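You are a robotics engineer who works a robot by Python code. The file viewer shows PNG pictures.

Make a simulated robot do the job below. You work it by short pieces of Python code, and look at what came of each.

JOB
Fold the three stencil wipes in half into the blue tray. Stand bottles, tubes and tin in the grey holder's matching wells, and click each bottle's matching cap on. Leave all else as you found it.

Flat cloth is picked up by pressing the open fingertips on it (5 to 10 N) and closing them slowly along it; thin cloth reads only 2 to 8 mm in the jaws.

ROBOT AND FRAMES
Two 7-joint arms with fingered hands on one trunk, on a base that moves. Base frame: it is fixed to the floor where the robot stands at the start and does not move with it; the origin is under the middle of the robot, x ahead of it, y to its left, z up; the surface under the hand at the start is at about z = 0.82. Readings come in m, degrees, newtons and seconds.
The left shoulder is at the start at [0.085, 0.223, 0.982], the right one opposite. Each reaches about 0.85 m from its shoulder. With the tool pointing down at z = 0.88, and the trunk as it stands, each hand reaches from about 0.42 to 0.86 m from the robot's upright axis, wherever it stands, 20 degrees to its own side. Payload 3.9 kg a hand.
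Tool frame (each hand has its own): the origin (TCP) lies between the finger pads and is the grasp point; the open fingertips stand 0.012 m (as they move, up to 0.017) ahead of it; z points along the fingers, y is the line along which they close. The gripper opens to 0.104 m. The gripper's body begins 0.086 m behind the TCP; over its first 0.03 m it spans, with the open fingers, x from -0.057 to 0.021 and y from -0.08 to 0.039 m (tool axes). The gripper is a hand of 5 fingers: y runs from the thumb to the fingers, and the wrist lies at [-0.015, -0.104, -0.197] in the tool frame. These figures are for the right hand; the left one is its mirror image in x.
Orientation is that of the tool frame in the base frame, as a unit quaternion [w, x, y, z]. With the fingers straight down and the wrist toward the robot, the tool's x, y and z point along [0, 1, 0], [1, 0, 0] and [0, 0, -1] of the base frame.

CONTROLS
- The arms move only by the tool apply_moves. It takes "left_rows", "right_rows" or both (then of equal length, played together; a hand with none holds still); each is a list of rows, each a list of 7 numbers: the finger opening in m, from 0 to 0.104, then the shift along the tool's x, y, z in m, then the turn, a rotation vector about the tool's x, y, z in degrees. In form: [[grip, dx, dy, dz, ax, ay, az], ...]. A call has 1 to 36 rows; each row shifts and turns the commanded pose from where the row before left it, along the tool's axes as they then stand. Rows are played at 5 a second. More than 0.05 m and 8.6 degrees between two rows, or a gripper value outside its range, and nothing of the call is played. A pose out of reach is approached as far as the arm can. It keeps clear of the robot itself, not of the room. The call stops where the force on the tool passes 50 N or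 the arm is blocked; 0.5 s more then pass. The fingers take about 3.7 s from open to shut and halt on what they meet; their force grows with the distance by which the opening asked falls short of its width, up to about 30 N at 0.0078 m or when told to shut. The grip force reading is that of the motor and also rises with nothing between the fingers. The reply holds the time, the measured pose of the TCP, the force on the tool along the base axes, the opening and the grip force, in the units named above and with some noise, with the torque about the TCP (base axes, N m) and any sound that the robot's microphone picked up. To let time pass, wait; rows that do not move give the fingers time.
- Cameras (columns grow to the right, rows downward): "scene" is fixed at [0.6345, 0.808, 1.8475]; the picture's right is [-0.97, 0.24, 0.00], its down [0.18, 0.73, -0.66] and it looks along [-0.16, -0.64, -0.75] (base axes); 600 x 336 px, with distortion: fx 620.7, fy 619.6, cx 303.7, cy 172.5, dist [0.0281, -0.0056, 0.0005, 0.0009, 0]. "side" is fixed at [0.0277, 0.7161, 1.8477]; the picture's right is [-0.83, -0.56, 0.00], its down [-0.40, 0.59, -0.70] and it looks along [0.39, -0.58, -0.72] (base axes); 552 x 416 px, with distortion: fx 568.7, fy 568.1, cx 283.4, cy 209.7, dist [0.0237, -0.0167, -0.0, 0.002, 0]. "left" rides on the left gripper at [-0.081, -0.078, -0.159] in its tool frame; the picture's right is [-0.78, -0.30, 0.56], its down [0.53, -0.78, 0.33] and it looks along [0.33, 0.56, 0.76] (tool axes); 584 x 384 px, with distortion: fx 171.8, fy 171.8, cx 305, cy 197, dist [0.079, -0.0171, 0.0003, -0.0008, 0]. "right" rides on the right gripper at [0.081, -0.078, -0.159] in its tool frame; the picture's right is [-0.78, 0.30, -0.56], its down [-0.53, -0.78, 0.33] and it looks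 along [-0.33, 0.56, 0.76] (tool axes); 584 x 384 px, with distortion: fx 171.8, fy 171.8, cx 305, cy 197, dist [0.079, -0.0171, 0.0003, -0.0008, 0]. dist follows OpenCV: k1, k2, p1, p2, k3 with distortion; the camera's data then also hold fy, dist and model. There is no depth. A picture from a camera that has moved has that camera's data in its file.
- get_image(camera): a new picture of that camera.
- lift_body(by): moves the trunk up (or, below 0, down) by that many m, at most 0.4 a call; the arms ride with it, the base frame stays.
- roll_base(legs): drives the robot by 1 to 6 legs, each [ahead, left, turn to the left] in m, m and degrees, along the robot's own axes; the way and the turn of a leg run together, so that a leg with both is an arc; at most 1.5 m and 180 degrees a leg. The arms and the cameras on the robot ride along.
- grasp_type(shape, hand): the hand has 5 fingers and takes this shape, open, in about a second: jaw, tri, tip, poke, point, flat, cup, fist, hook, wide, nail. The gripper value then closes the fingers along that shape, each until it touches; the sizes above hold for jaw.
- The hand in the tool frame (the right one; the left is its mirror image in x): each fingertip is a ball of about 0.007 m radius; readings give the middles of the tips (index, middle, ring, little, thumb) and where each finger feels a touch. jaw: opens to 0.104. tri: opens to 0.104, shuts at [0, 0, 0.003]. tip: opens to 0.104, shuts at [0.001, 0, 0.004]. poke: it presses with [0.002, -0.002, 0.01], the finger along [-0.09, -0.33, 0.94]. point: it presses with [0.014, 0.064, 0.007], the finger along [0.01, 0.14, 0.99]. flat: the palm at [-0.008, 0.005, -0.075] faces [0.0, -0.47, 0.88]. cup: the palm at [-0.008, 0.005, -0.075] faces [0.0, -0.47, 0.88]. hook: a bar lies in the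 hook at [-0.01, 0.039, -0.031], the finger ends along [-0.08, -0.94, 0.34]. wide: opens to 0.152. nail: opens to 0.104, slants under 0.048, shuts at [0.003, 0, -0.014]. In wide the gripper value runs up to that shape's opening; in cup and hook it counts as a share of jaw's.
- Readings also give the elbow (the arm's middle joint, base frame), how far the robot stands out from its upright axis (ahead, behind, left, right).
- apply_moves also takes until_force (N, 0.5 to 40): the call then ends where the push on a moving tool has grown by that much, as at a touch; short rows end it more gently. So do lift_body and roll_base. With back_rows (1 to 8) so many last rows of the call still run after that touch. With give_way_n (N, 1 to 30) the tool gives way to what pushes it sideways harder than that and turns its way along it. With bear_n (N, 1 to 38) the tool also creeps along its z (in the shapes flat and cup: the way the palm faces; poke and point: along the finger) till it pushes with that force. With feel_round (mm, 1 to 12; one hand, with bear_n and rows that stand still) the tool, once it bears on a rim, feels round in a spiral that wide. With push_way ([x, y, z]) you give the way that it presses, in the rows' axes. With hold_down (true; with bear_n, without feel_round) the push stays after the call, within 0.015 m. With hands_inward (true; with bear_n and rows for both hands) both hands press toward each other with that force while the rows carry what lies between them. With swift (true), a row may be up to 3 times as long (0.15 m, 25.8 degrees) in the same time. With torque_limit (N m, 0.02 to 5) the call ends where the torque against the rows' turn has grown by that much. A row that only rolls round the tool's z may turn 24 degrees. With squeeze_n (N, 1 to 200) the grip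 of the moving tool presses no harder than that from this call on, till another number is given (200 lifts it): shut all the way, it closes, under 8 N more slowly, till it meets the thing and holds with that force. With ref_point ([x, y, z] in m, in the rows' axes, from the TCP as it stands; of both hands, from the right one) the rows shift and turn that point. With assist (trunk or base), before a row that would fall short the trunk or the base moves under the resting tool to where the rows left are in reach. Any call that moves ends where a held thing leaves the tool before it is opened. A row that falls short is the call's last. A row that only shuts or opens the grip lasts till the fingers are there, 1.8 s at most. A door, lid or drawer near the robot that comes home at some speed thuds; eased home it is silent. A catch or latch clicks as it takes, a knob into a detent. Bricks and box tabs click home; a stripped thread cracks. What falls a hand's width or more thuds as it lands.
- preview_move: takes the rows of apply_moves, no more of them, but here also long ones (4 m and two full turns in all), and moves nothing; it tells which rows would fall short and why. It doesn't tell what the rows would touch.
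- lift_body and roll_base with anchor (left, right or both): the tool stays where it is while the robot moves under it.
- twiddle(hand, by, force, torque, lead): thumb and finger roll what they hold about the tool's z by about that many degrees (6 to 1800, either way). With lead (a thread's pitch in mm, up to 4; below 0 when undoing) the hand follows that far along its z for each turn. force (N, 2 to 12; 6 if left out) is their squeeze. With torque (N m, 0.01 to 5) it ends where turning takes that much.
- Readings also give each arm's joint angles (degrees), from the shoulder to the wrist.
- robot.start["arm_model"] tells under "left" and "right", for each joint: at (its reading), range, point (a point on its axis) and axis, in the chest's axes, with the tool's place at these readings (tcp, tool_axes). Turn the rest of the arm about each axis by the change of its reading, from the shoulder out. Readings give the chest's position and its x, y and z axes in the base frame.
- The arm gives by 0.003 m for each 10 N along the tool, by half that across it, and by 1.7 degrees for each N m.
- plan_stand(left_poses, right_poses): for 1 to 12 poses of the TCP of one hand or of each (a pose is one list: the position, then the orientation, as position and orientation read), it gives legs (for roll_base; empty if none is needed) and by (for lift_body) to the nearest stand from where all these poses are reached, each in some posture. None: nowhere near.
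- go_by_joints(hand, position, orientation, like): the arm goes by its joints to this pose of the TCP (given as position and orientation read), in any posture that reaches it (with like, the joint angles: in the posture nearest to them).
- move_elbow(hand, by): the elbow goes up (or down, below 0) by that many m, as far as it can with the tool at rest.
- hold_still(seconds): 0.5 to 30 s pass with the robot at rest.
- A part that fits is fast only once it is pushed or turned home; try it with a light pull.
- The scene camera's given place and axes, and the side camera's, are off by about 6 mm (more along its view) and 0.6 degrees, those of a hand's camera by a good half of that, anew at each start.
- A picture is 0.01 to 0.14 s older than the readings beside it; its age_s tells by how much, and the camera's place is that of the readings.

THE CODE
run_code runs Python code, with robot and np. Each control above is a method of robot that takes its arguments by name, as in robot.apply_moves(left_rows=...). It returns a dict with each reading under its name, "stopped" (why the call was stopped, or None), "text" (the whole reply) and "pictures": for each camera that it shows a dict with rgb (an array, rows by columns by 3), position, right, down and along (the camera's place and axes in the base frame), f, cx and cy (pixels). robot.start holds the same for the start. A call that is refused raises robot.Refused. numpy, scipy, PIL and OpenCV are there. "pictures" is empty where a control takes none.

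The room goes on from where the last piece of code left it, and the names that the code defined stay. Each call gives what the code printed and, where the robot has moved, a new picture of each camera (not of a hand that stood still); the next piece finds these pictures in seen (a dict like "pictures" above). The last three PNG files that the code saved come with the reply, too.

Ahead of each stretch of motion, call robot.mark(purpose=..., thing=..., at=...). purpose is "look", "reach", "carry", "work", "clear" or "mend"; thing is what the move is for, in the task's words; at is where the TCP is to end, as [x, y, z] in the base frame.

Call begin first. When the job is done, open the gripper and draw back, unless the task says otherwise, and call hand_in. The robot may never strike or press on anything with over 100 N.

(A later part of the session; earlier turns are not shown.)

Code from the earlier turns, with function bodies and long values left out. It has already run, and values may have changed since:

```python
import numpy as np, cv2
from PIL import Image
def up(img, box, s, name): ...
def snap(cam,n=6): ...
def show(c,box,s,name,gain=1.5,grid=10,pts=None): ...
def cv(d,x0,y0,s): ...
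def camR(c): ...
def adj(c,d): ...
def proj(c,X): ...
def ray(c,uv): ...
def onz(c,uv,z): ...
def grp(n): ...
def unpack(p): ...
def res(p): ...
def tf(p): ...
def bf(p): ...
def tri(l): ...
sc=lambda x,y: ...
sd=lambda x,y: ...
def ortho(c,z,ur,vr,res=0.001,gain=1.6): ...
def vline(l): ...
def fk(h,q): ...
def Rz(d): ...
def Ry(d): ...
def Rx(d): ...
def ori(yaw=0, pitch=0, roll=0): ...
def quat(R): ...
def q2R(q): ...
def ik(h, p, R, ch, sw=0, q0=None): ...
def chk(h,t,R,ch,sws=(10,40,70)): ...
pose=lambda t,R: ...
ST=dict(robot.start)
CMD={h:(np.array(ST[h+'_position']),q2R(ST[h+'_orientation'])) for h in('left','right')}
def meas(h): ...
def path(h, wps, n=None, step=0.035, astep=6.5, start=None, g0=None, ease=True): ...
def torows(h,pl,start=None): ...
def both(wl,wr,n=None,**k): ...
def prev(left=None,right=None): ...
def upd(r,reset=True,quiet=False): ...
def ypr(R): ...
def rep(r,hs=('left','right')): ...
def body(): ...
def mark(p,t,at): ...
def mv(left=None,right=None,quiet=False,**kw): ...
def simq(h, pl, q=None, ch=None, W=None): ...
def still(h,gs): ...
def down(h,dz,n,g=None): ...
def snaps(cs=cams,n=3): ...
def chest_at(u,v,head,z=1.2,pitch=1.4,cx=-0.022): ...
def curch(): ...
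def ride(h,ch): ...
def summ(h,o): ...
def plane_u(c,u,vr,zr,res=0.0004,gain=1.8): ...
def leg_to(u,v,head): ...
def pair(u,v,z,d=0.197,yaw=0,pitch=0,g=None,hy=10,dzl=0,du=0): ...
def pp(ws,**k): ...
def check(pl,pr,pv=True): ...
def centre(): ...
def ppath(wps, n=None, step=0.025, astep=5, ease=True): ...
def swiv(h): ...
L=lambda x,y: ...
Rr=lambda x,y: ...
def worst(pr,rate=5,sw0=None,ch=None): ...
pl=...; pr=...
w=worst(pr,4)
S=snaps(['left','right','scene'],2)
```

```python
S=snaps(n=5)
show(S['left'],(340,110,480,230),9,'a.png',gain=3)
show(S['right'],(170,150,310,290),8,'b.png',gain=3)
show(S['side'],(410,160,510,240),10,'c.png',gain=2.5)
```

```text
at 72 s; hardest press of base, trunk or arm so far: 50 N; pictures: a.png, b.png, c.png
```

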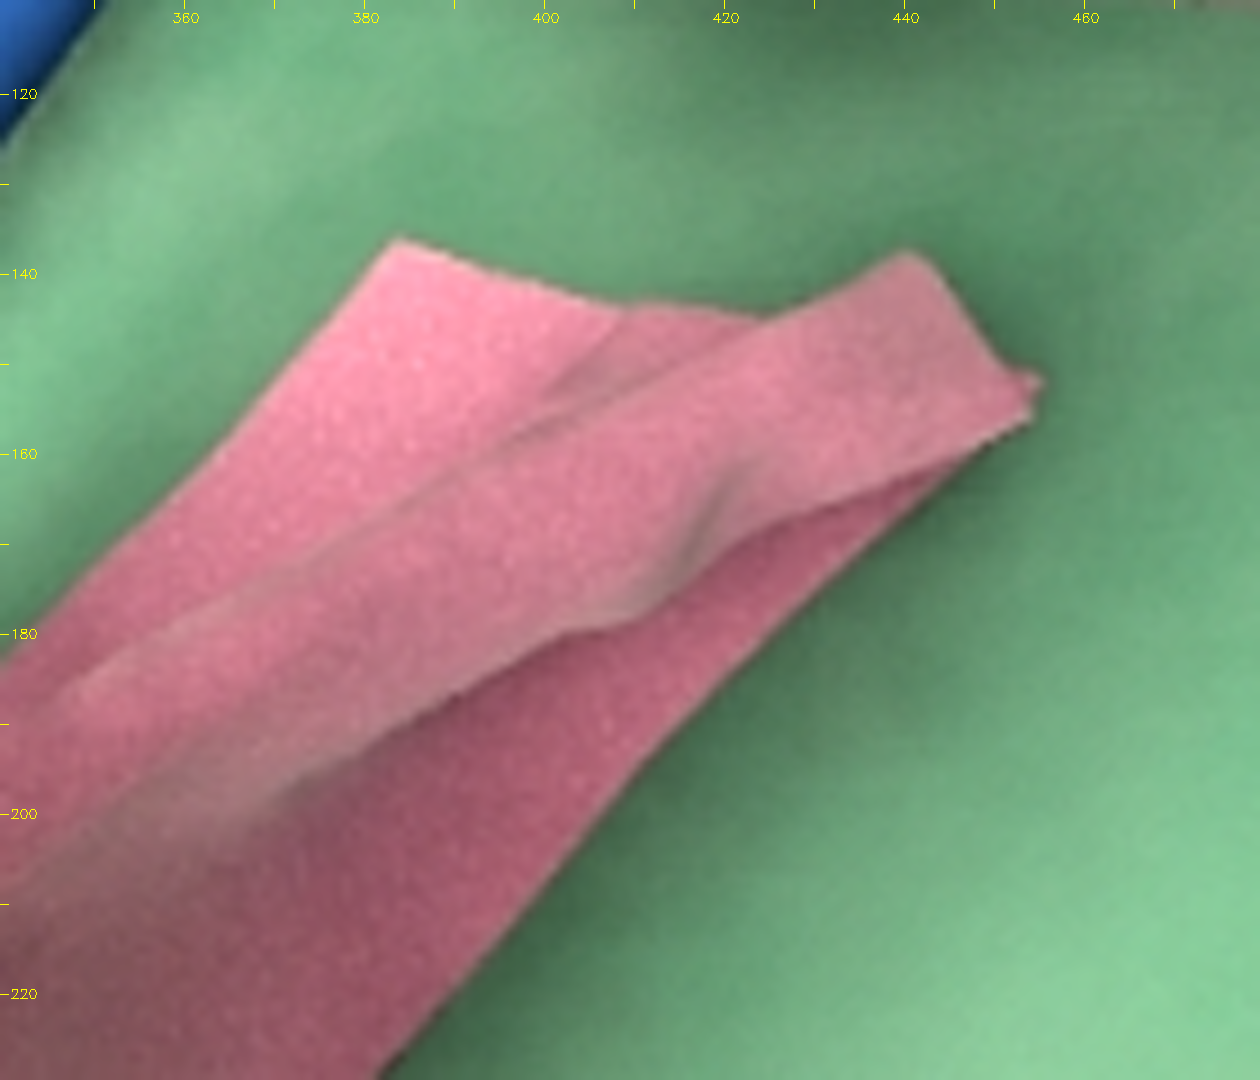

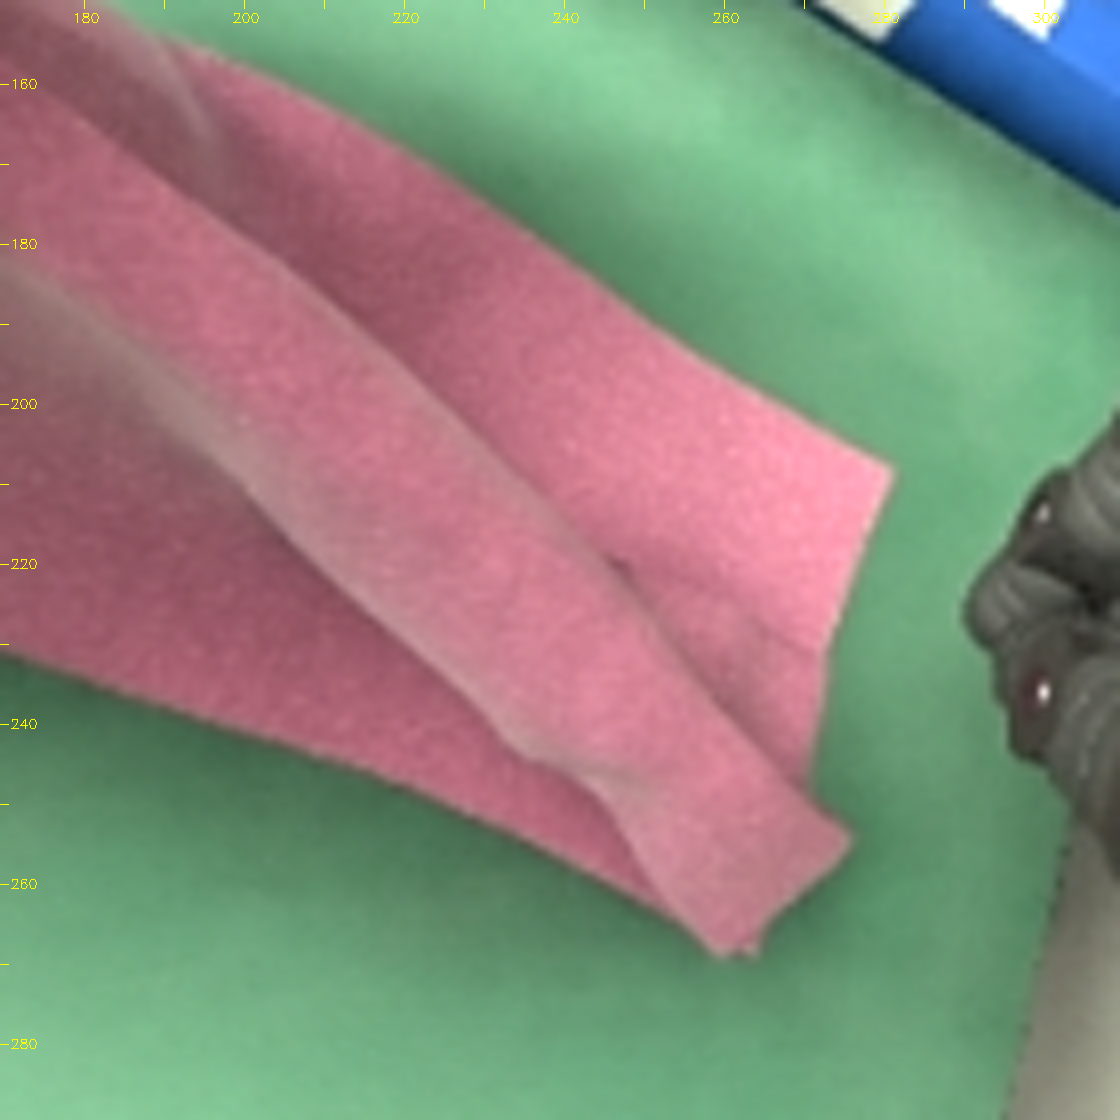

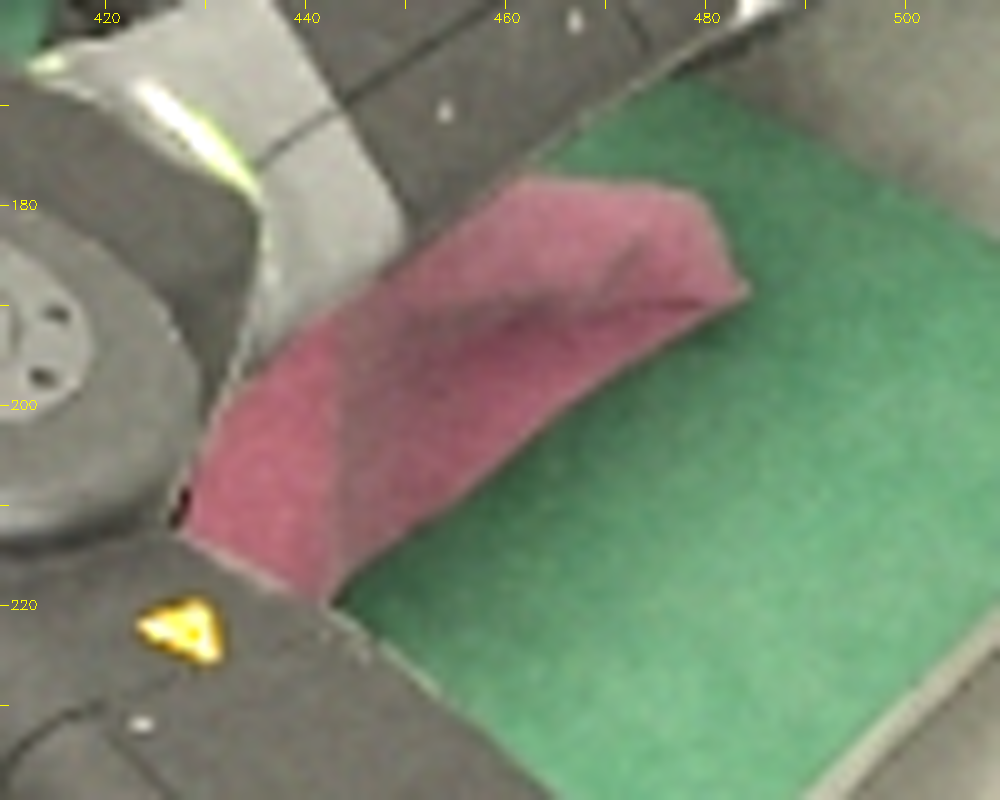

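```python
L=lambda x,y:(S['left'],(340+x/9-.5,110+y/9-.5));Rr=lambda x,y:(S['right'],(170+x/8-.5,150+y/8-.5));Sd=lambda x,y:(S['side'],(410+x/10-.5,160+y/10-.5))
for n,l in dict(farcorner=[L(396,237),Rr(893,467)],kink=[L(625,310),Rr(828,655)],crest=[L(912,250),Rr(853,838),Sd(695,192)],nose=[L(1032,420),Rr(722,958)],nearcorner=[L(1045,380),Rr(757,955),Sd(750,290)],dent=[L(630,618),Rr(525,760)]).items():
    p=tri(l);print(n,tf(p),[np.round(proj(c,p)-uv,1).tolist() for c,uv in l])
print(tf(onz(S['scene'],(302.5,49),0.822)),tf(onz(S['scene'],(322,101),0.822)),tf(onz(S['scene'],(335.5,97),0.822)))
```

```text
farcorner [ 0.3921 -0.413   0.8237] [[0.1, -0.0], [-0.0, -0.1]]
kink [ 0.3483 -0.4145  0.8178] [[0.5, -0.1], [-0.1, -0.4]]
crest [ 0.3121 -0.4276  0.8309] [[0.1, 0.3], [0.2, -0.2], [0.0, -0.1]]
nose [ 0.2865 -0.4133  0.82  ] [[0.6, -0.1], [-0.1, -0.4]]
nearcorner [ 0.289  -0.4219  0.8154] [[1.1, 0.2], [0.1, -0.1], [-0.4, -0.2]]
dent [ 0.3077 -0.3612  0.8315] [[2.7, -0.5], [-0.6, -2.2]]
[ 0.391 -0.413  0.822] [ 0.3542 -0.2068  0.822 ] [ 0.32   -0.2198  0.822 ]
at 72 s; hardest press of base, trunk or arm so far: 50 N; pictures: none, as the robot has not moved
```

```python
mark('mend','pink stencil wipe',[0.32,-0.35,0.86])
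pl=path('left',[([0.325,-0.220,0.985],ori(-32,0),0.0)],n=5)
pr=path('right',[([0.320,-0.400,0.936],ori(-2,0),0.04)],n=5,g0=0.04)
check(pl,pr,False);w=worst(pr,2)
r=mv(pl,pr);print(swiv('right'))
S=snaps(n=4)
show(S['left'],(290,110,480,300),6,'a.png',gain=3)
show(S['right'],(20,50,330,300),4,'b.png',gain=3)
show(S['scene'],(280,0,400,110),8,'c.png',gain=2)
```

```text
left err 0.000 margin [ 78  34  50  62 106  47  99] elbow v 0.133..0.149 z>1.18 end [ 92  14 -95  82  58 -67  66] [0.22 0.15 1.21]
    right err 0.000 margin [117  37 128  70 134  35 167] elbow v -0.366..-0.364 z>1.01 end [ 51  15 -19  73  30 -80  -5] [-0.06 -0.37  1.01]
    cams 0.053  sep 0.180..0.187  rows 5
    worst elbow v, wrist v, J4, J6, err [(-0.369, -0.408, 71, -79, 0.0), (-0.374, -0.409, 72, -78, 0.0), (-0.38, -0.41, 72, -78, 0.0), (-0.385, -0.411, 72, -77, 0.0), (-0.39, -0.411, 72, -77, 0.0)]
t 73.2 stopped: None
  l [ 0.3245 -0.2195  0.9856] ypr [-32.   -0.   -0.1] w 0.0 gf 29.9 F [-0.1 -0.1 -0.3] elb [0.222 0.152 1.204] q [ 92  14 -94  82  58 -68  66]
  r [ 0.3198 -0.3993  0.9363] ypr [-2.   0.1  0.1] w 0.0407 gf 0.1 F [-0.6  0.1 -0.1] elb [-0.06  -0.365  1.011] q [ 51  15 -19  73  30 -81  -5]
   > left joints allow a turn about the tool's z of: [100.0, -90.0]
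   > right joints allow a turn about the tool's z of: [110.0, -60.0]
   > hardest press of base, trunk or arm so far: 50 N
   > stops so far: 1
23.693345936439457
at 74 s; hardest press of base, trunk or arm so far: 50 N; pictures: scene, right, left, side, a.png, b.png, c.png
```

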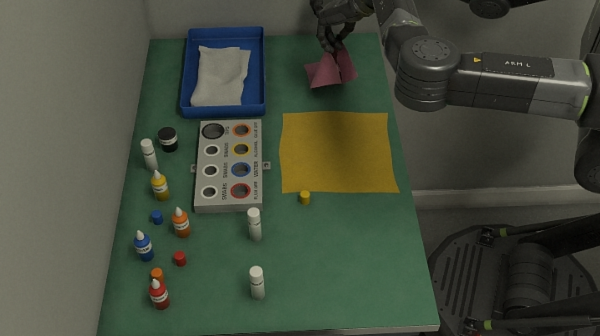

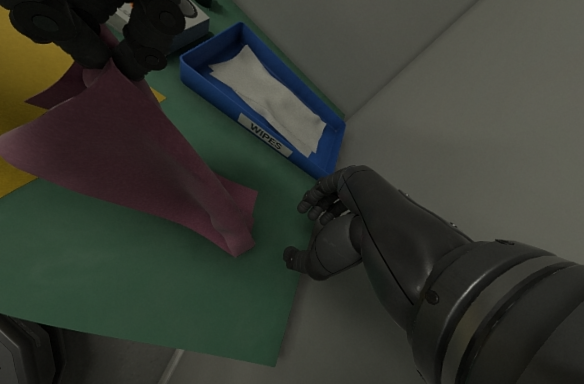

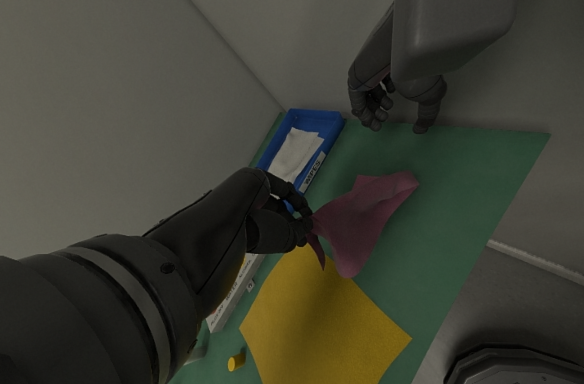

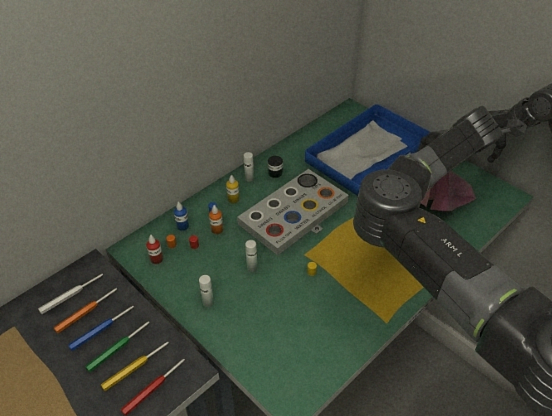

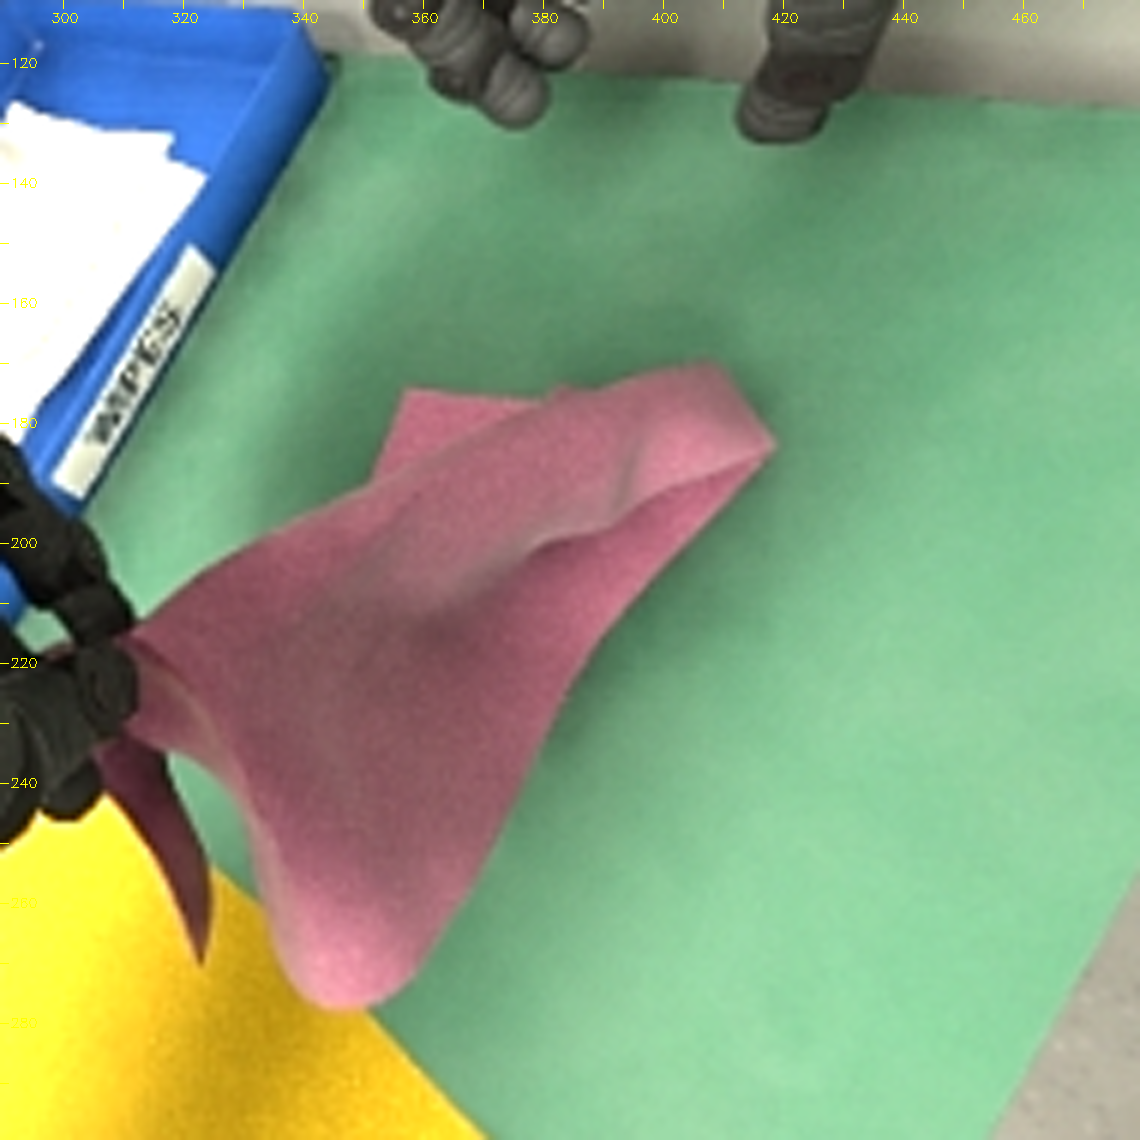

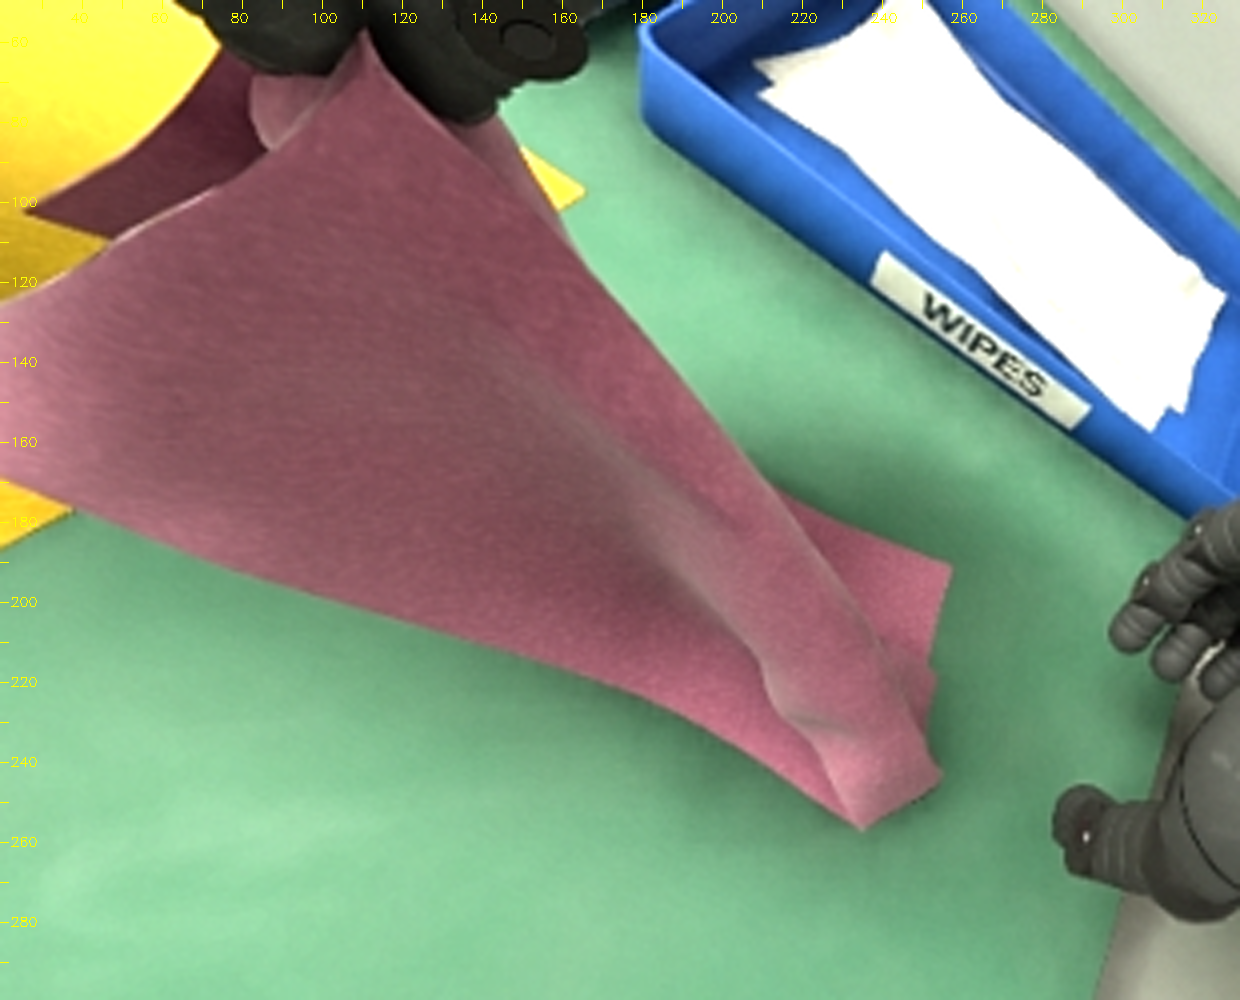

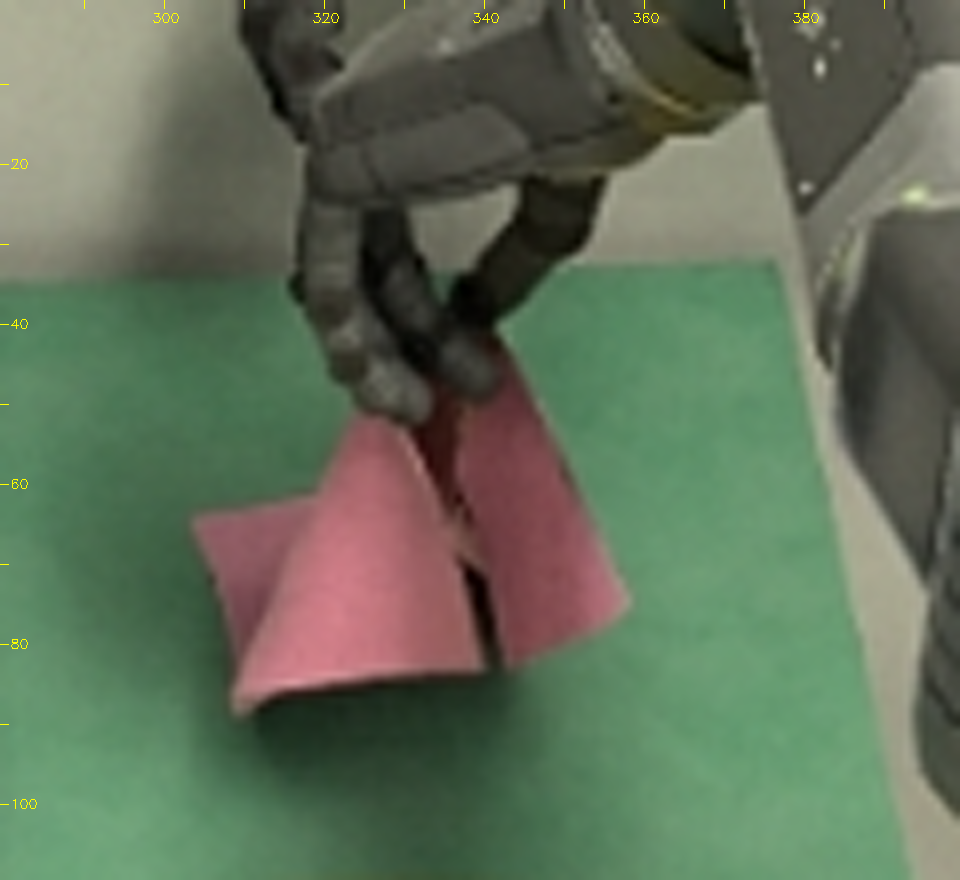

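```python
L=lambda x,y:(S['left'],(290+x/6-.5,110+y/6-.5));Rr=lambda x,y:(S['right'],(20+x/4-.5,50+y/4-.5))
for n,l in dict(farcorner=[L(405,388),Rr(951,567)],bump=[L(562,385),Rr(936,677)],crest=[L(715,363),Rr(941,775)],nose=[L(778,445),Rr(863,830)],dent=[L(612,523),Rr(785,713)],dent2=[L(535,548),Rr(760,660)],grip=[L(135,635),Rr(365,30)]).items():
    p=tri(l);print(n,tf(p),[np.round(proj(c,p)-uv,1).tolist() for c,uv in l])
def curve3d(ca,cb,pa,pb):
    pb=np.array(pb,float);t=np.linspace(0,len(pb)-1,300);B=np.stack([np.interp(t,range(len(pb)),pb[:,i]) for i in(0,1)],1);rb=ray(cb,B)
    for a in pa:
        ra=ray(ca,a)[0];n=np.cross(ra,cb['position']-ca['position']);i=np.argmin(abs(rb@n));print('   ',tf(tri([(ca,a),(cb,B[i])])),round(float(t[i]),2))
print('crest');curve3d(S['left'],S['right'],[L(*p)[1] for p in[(660,368),(600,387),(520,410),(440,447),(370,487),(280,527),(200,578)]],[Rr(*p)[1] for p in[(941,775),(910,705),(880,640),(830,560),(780,485),(700,390),(580,255),(450,130)]])
print('nose');curve3d(S['left'],S['right'],[L(*p)[1] for p in[(740,465),(680,487),(620,520),(560,542),(500,577),(440,615)]],[Rr(*p)[1] for p in[(863,830),(820,750),(780,710),(760,660),(700,590),(640,535)]])
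print('near edge');curve3d(S['left'],S['right'],[L(*p)[1] for p in[(740,485),(680,552),(620,615),(570,685),(520,790)]],[Rr(*p)[1] for p in[(863,830),(760,765),(640,697),(500,653),(300,597),(80,512)]])
show(S['side'],(410,160,510,240),10,'c.png',gain=2.5)
```

```text
farcorner [ 0.3954 -0.3527  0.8199] [[0.5, 0.2], [0.3, -0.6]]
bump [ 0.3443 -0.3672  0.8274] [[0.3, 0.0], [0.1, -0.3]]
crest [ 0.31   -0.3863  0.8267] [[-0.6, -0.0], [-0.1, 0.6]]
nose [ 0.2848 -0.37    0.8215] [[0.4, -0.0], [0.0, -0.4]]
dent [ 0.3041 -0.3261  0.8464] [[0.4, 0.1], [0.1, -0.4]]
dent2 [ 0.3161 -0.3108  0.8502] [[1.1, 0.2], [0.4, -1.3]]
grip [ 0.3235 -0.2368  0.9923] [[-1.1, -0.8], [-1.9, 2.2]]
crest
    [ 0.3117 -0.3687  0.856 ] 0.49
    [ 0.3179 -0.3538  0.8694] 1.12
    [ 0.3235 -0.3332  0.8929] 2.11
    [ 0.3293 -0.3125  0.9092] 3.02
    [ 0.3373 -0.2952  0.9149] 3.91
    [ 0.3308 -0.2715  0.9527] 5.2
    [ 0.3285 -0.2524  0.9731] 6.27
nose
    [ 0.2906 -0.3608  0.8225] 0.35
    [ 0.2981 -0.3458  0.8333] 0.87
    [ 0.3021 -0.3264  0.8504] 1.87
    [ 0.3111 -0.3137  0.8549] 2.83
    [ 0.3182 -0.297   0.8606] 3.6
    [ 0.3213 -0.2784  0.8757] 4.55
near edge
    [ 0.2849 -0.3508  0.8356] 0.42
    [ 0.2885 -0.3271  0.8378] 1.04
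    [ 0.2887 -0.3014  0.8554] 1.72
    [ 0.2833 -0.2762  0.8821] 2.64
    [ 0.2757 -0.2483  0.9029] 3.78
at 74 s; hardest press of base, trunk or arm so far: 50 N; pictures: c.png
```

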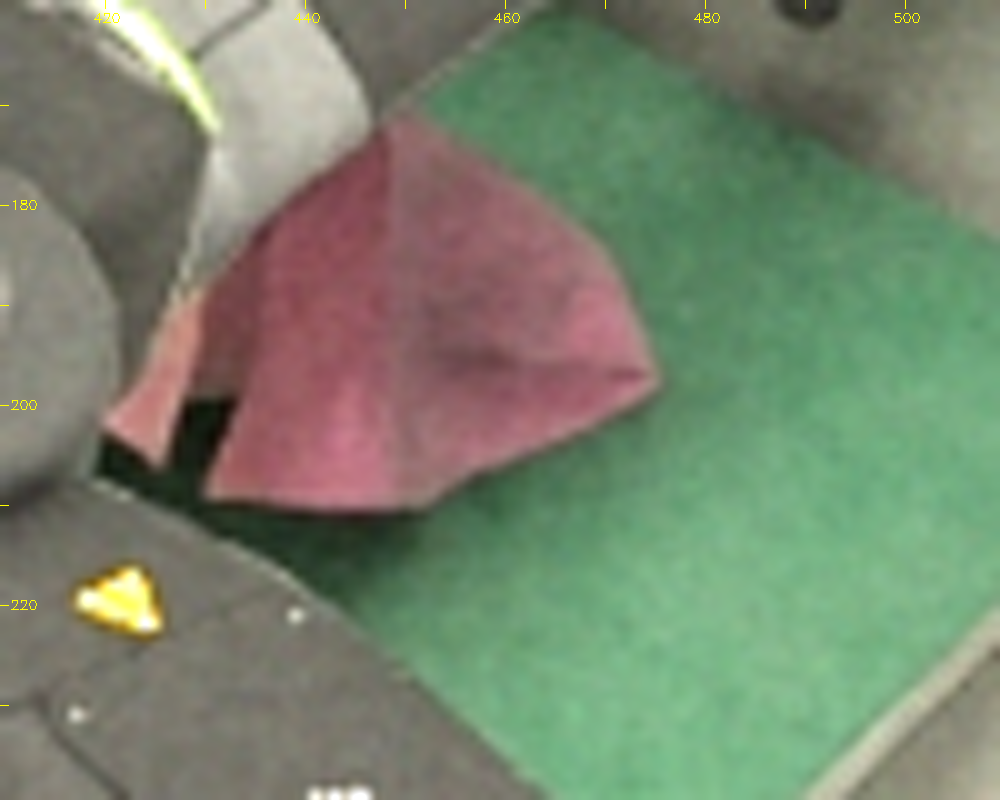

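```python
pr=path('right',[([0.312,-0.352,0.857],ori(2,0),0.04)],n=3)
summ('right',simq('right',pr));w=worst(pr,4)
r=mv(None,pr);print(swiv('right'))
S=snaps(['left','right'],3)
show(S['left'],(290,110,480,300),6,'a.png',gain=3)
show(S['right'],(120,50,380,330),4,'b.png',gain=3)
```

```text
right err 0.000 margin [108  35 125  70 134  37 166] elbow v -0.358..-0.341 z>0.97 end [ 42  12 -22  74  28 -73  -6] [-0.08 -0.34  0.97]
    worst elbow v, wrist v, J4, J6, err [(-0.368, -0.398, 73, -76, 0.0), (-0.37, -0.384, 74, -72, 0.0), (-0.372, -0.371, 74, -68, 0.0)]
t 74.9 stopped: None
  r [ 0.3117 -0.3514  0.8576] ypr [ 1.9 -0.   0. ] w 0.0407 gf 0.0 F [-0.7 -0.  -0.2] elb [-0.084 -0.34   0.971] q [ 42  12 -22  75  28 -73  -6]
   > right joints allow a turn about the tool's z of: [70.0, -60.0]
   > hardest press of base, trunk or arm so far: 50 N
   > stops so far: 1
23.98918207720326
at 75 s; hardest press of base, trunk or arm so far: 50 N; pictures: scene, right, side, a.png, b.png
```

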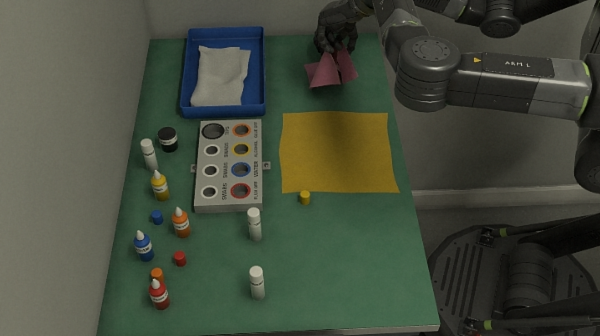

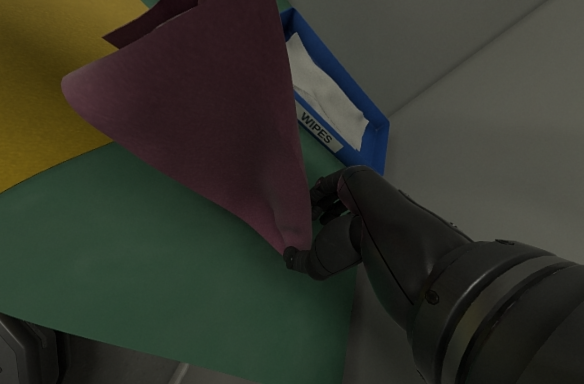

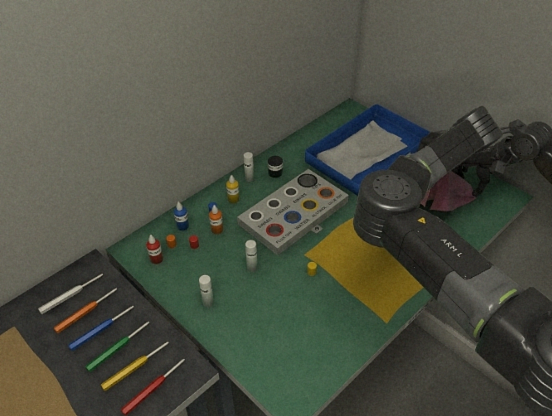

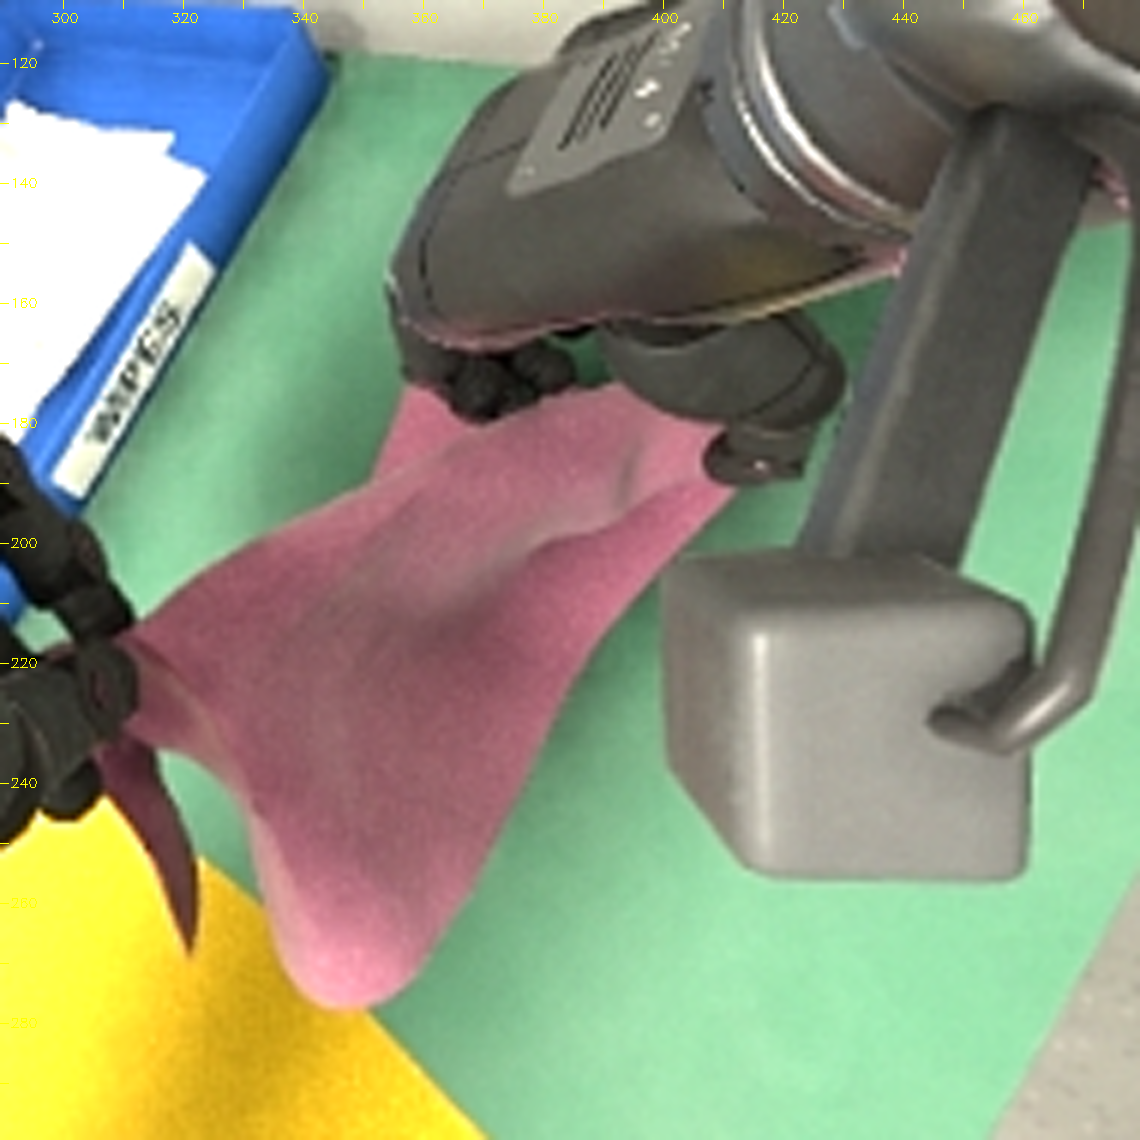

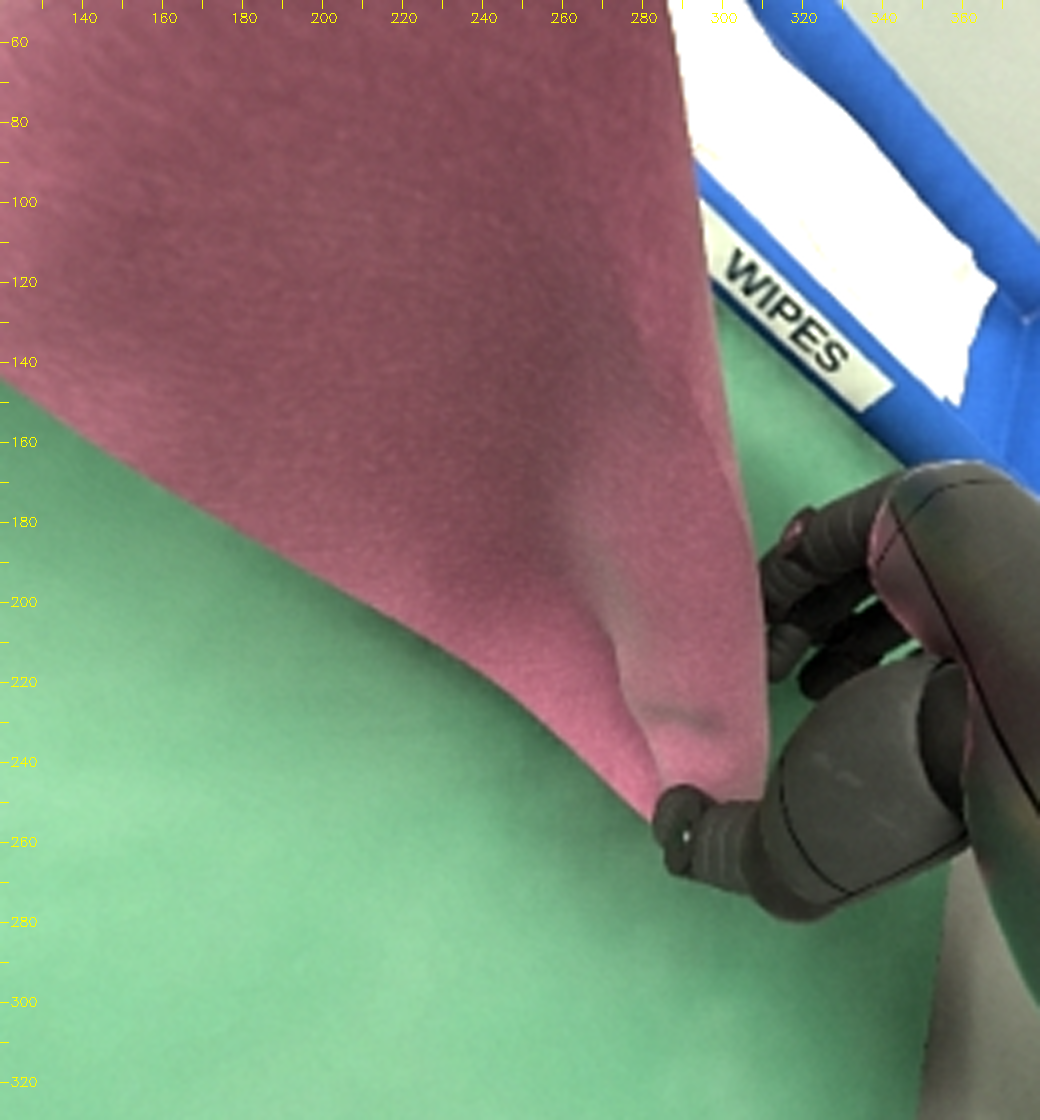

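```python
r=mv(None,still('right',[0.0,0.0]),squeeze_n=12);print(ST['right_fingertips'])
S=snaps(['left','right'],3)
show(S['left'],(290,110,480,300),6,'a.png',gain=3)
show(S['right'],(120,50,380,330),4,'b.png',gain=3)
```

```text
t 77.5 stopped: None
  r [ 0.3117 -0.3516  0.858 ] ypr [ 1.9 -0.   0.2] w 0.0 gf 11.7 F [-0.7  0.1  0.1] elb [-0.083 -0.34   0.971] q [ 42  12 -22  75  28 -73  -6]
   > left_mean force: [-0.08, -0.03, -0.4]
   > right_mean force: [-0.68, 0.11, -0.08]
   > right joints allow a turn about the tool's z of: [70.0, -60.0]
   > hardest press of base, trunk or arm so far: 50 N
   > stops so far: 1
[[0.0064, 0.0029, 0.0035], [-0.012, 0.0013, 0.0041], [-0.0271, 0.0008, 0.0002], [-0.0425, 0.0023, -0.012], [-0.0002, -0.0113, 0.0044]]
at 78 s; hardest press of base, trunk or arm so far: 50 N; pictures: scene, right, side, a.png, b.png
```

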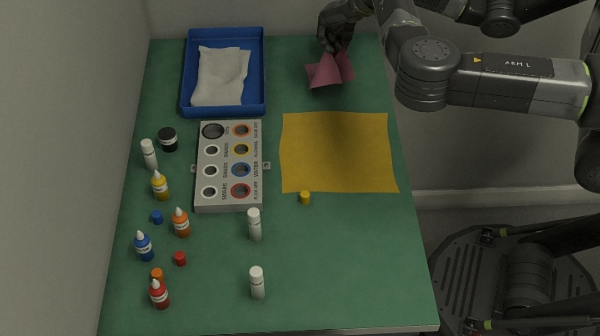

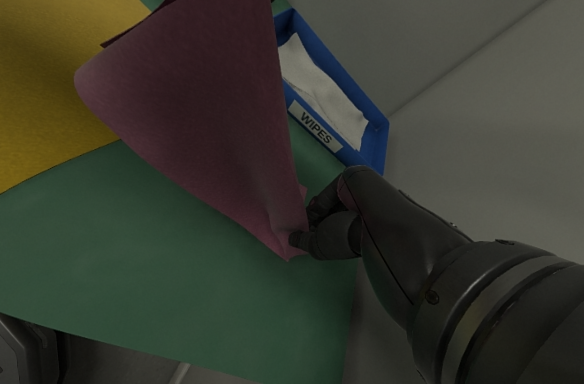

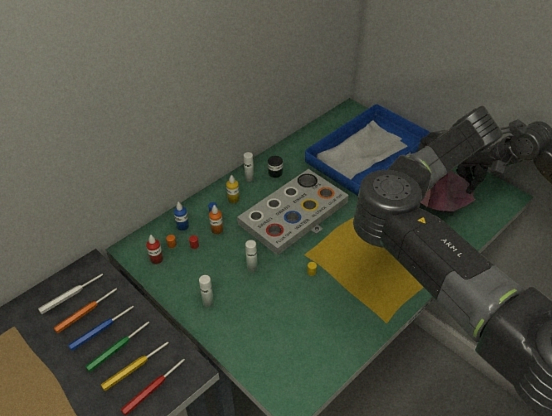

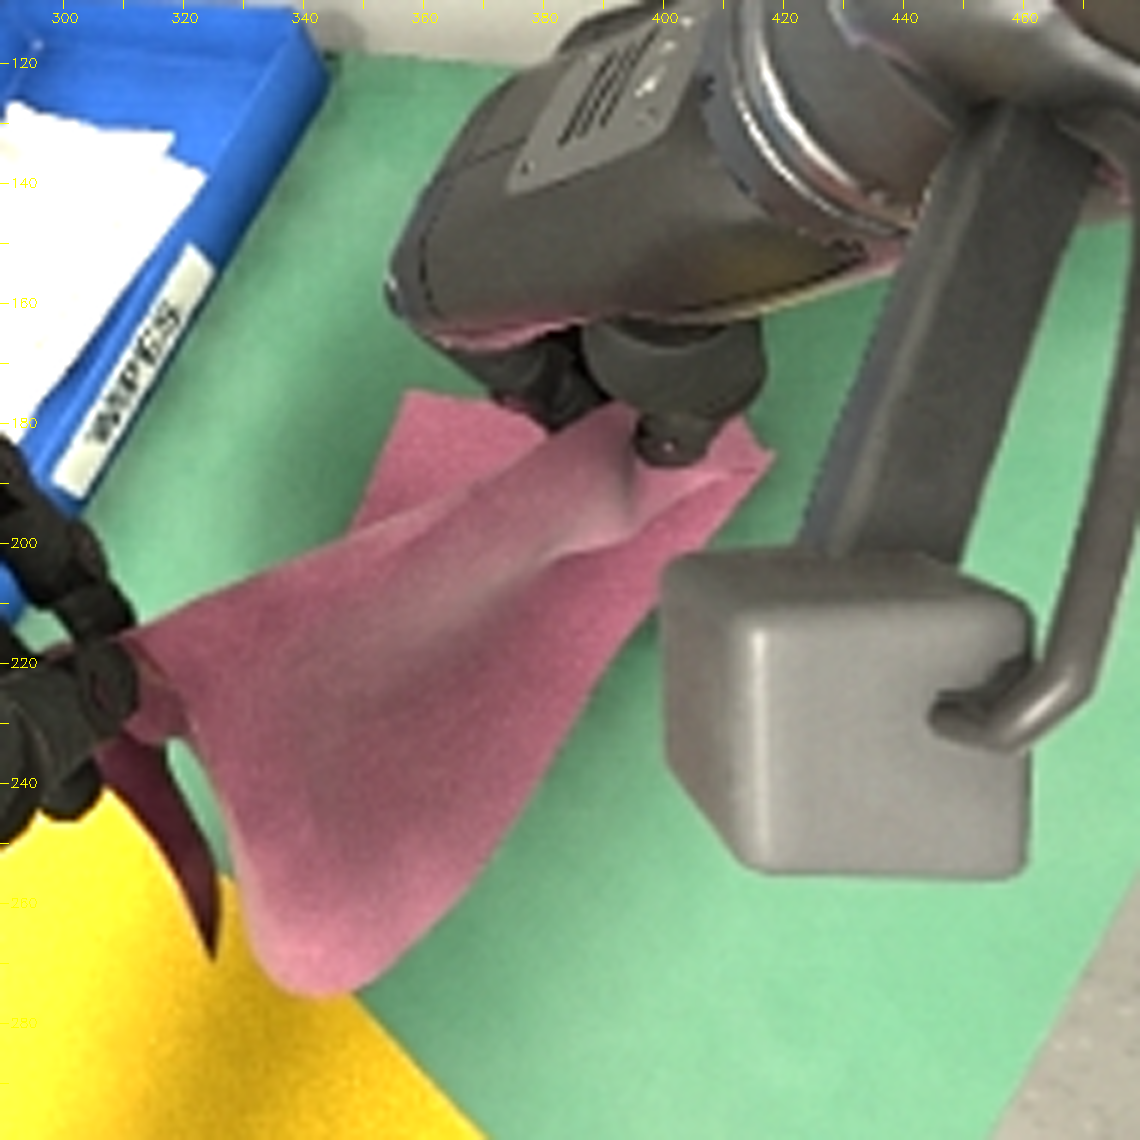

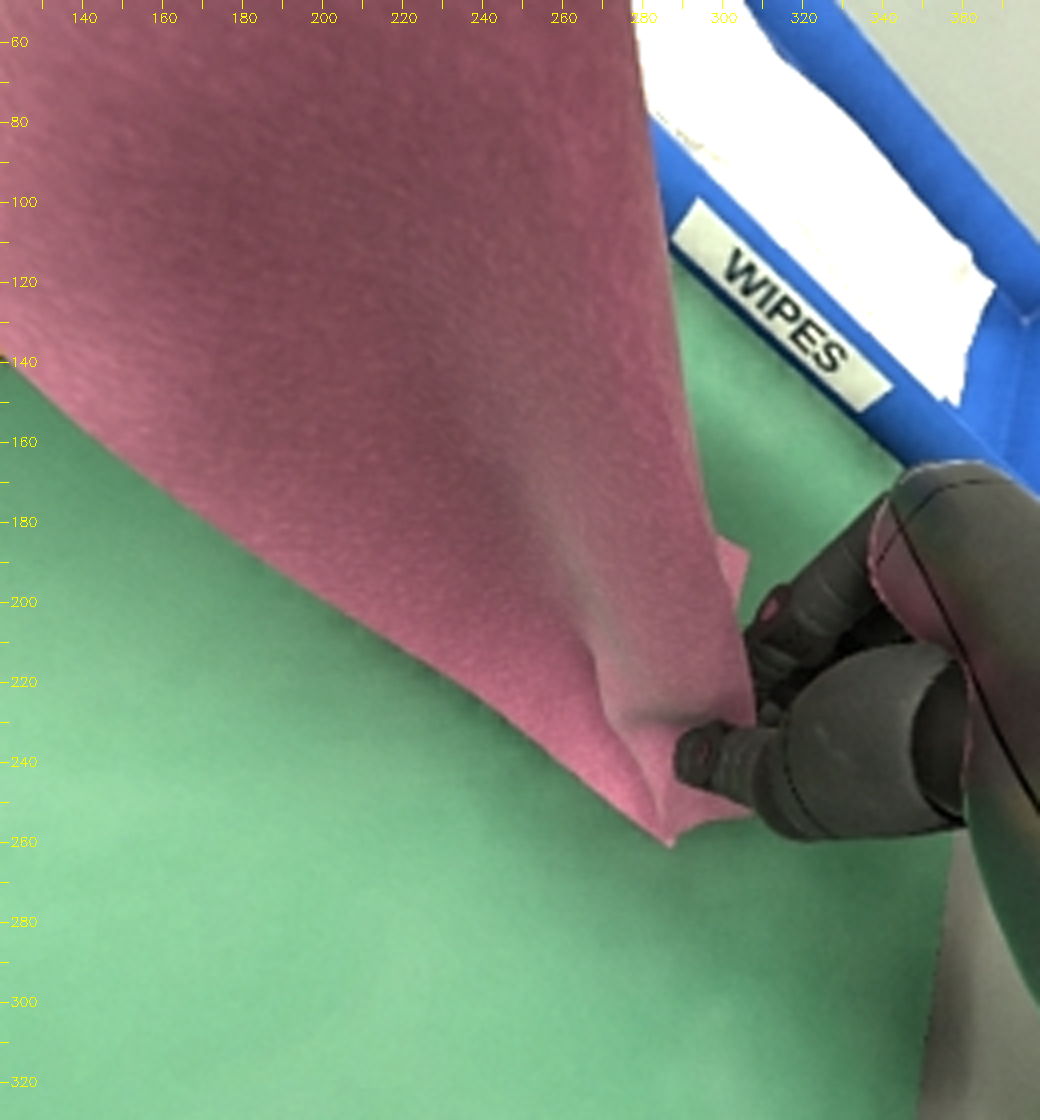

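```python
n=7;pl=[];pr=[]
L0=tf(CMD['left'][0]);R0_=tf(CMD['right'][0]);a0=np.arctan2(L0[2]-R0_[2],L0[1]-R0_[1]);d0=np.hypot(*(L0-R0_)[1:])
for i in range(1,n+1):
    t=i/n;t=t-0.3*np.sin(2*np.pi*t)/(2*np.pi)
    l=L0+(np.array([0.300,-0.205,1.0])-L0)*t;a=a0*(1-t)
    rr=np.array([R0_[0]+(0.303-R0_[0])*t,l[1]-d0*np.cos(a),l[2]-d0*np.sin(a)])
    pl.append((bf(l),ori(-32+4*t,0),0.0));pr.append((bf(rr),ori(2-4*t,0),0.0))
check(pl,pr,False);w=worst(pr[:4],4)
mark('work','pink stencil wipe',[0.303,-0.389,1.0])
r=mv(pl[:4],pr[:4],quiet=True);print(r['stopped'],swiv('right'),tf(ST['right_elbow']))
if not r['stopped'] and worst(pr[4:],4)>-0.42:
    r=mv(pl[4:],pr[4:]);print(swiv('right'))
S=snaps()
show(S['left'],(290,30,584,300),4,'a.png',gain=3)
show(S['right'],(60,60,360,320),4,'b.png',gain=3)
show(S['scene'],(290,0,400,110),8,'c.png',gain=2)
```

```text
left err 0.000 margin [ 77  37  53  55 106  41  99] elbow v 0.151..0.160 z>1.20 end [ 93  16 -94  89  57 -74  73] [0.22 0.16 1.21]
    right err 0.000 margin [109  36 126  64 133  25 166] elbow v -0.374..-0.346 z>0.98 end [ 55  15 -18  80  31 -90  -1] [-0.05 -0.37  1.03]
    cams 0.067  sep 0.184..0.184  rows 7
    worst elbow v, wrist v, J4, J6, err [(-0.356, -0.378, 74, -72, 0.0), (-0.373, -0.386, 75, -73, 0.0), (-0.389, -0.395, 76, -74, 0.0), (-0.406, -0.4, 77, -76, 0.0)]
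None 24.102414638793334 [-0.0701 -0.3647  1.002 ]
    worst elbow v, wrist v, J4, J6, err [(-0.381, -0.402, 78, -84, 0.0), (-0.395, -0.402, 79, -85, 0.0), (-0.406, -0.4, 80, -85, 0.0)]
t 80.8 stopped: None
  l [ 0.3    -0.2037  1.0002] ypr [-28.2  -0.3  -0. ] w 0.0 gf 30.0 F [-0.  -0.9  0. ] elb [0.223 0.163 1.216] q [ 94  16 -94  90  57 -74  74]
  r [ 0.3022 -0.3882  0.9992] ypr [-2.  -0.1 -0.1] w 0.0 gf 12.4 F [-0.9  0.9 -0.3] elb [-0.054 -0.374  1.028] q [ 54  16 -18  81  31 -91  -1]
   > left joints allow a turn about the tool's z of: [120.0, -100.0]
   > right joints allow a turn about the tool's z of: [120.0, -70.0]
   > hardest press of base, trunk or arm so far: 50 N
   > stops so far: 1
23.756333528068804
at 81 s; hardest press of base, trunk or arm so far: 50 N; pictures: scene, right, left, side, a.png, b.png, c.png
```

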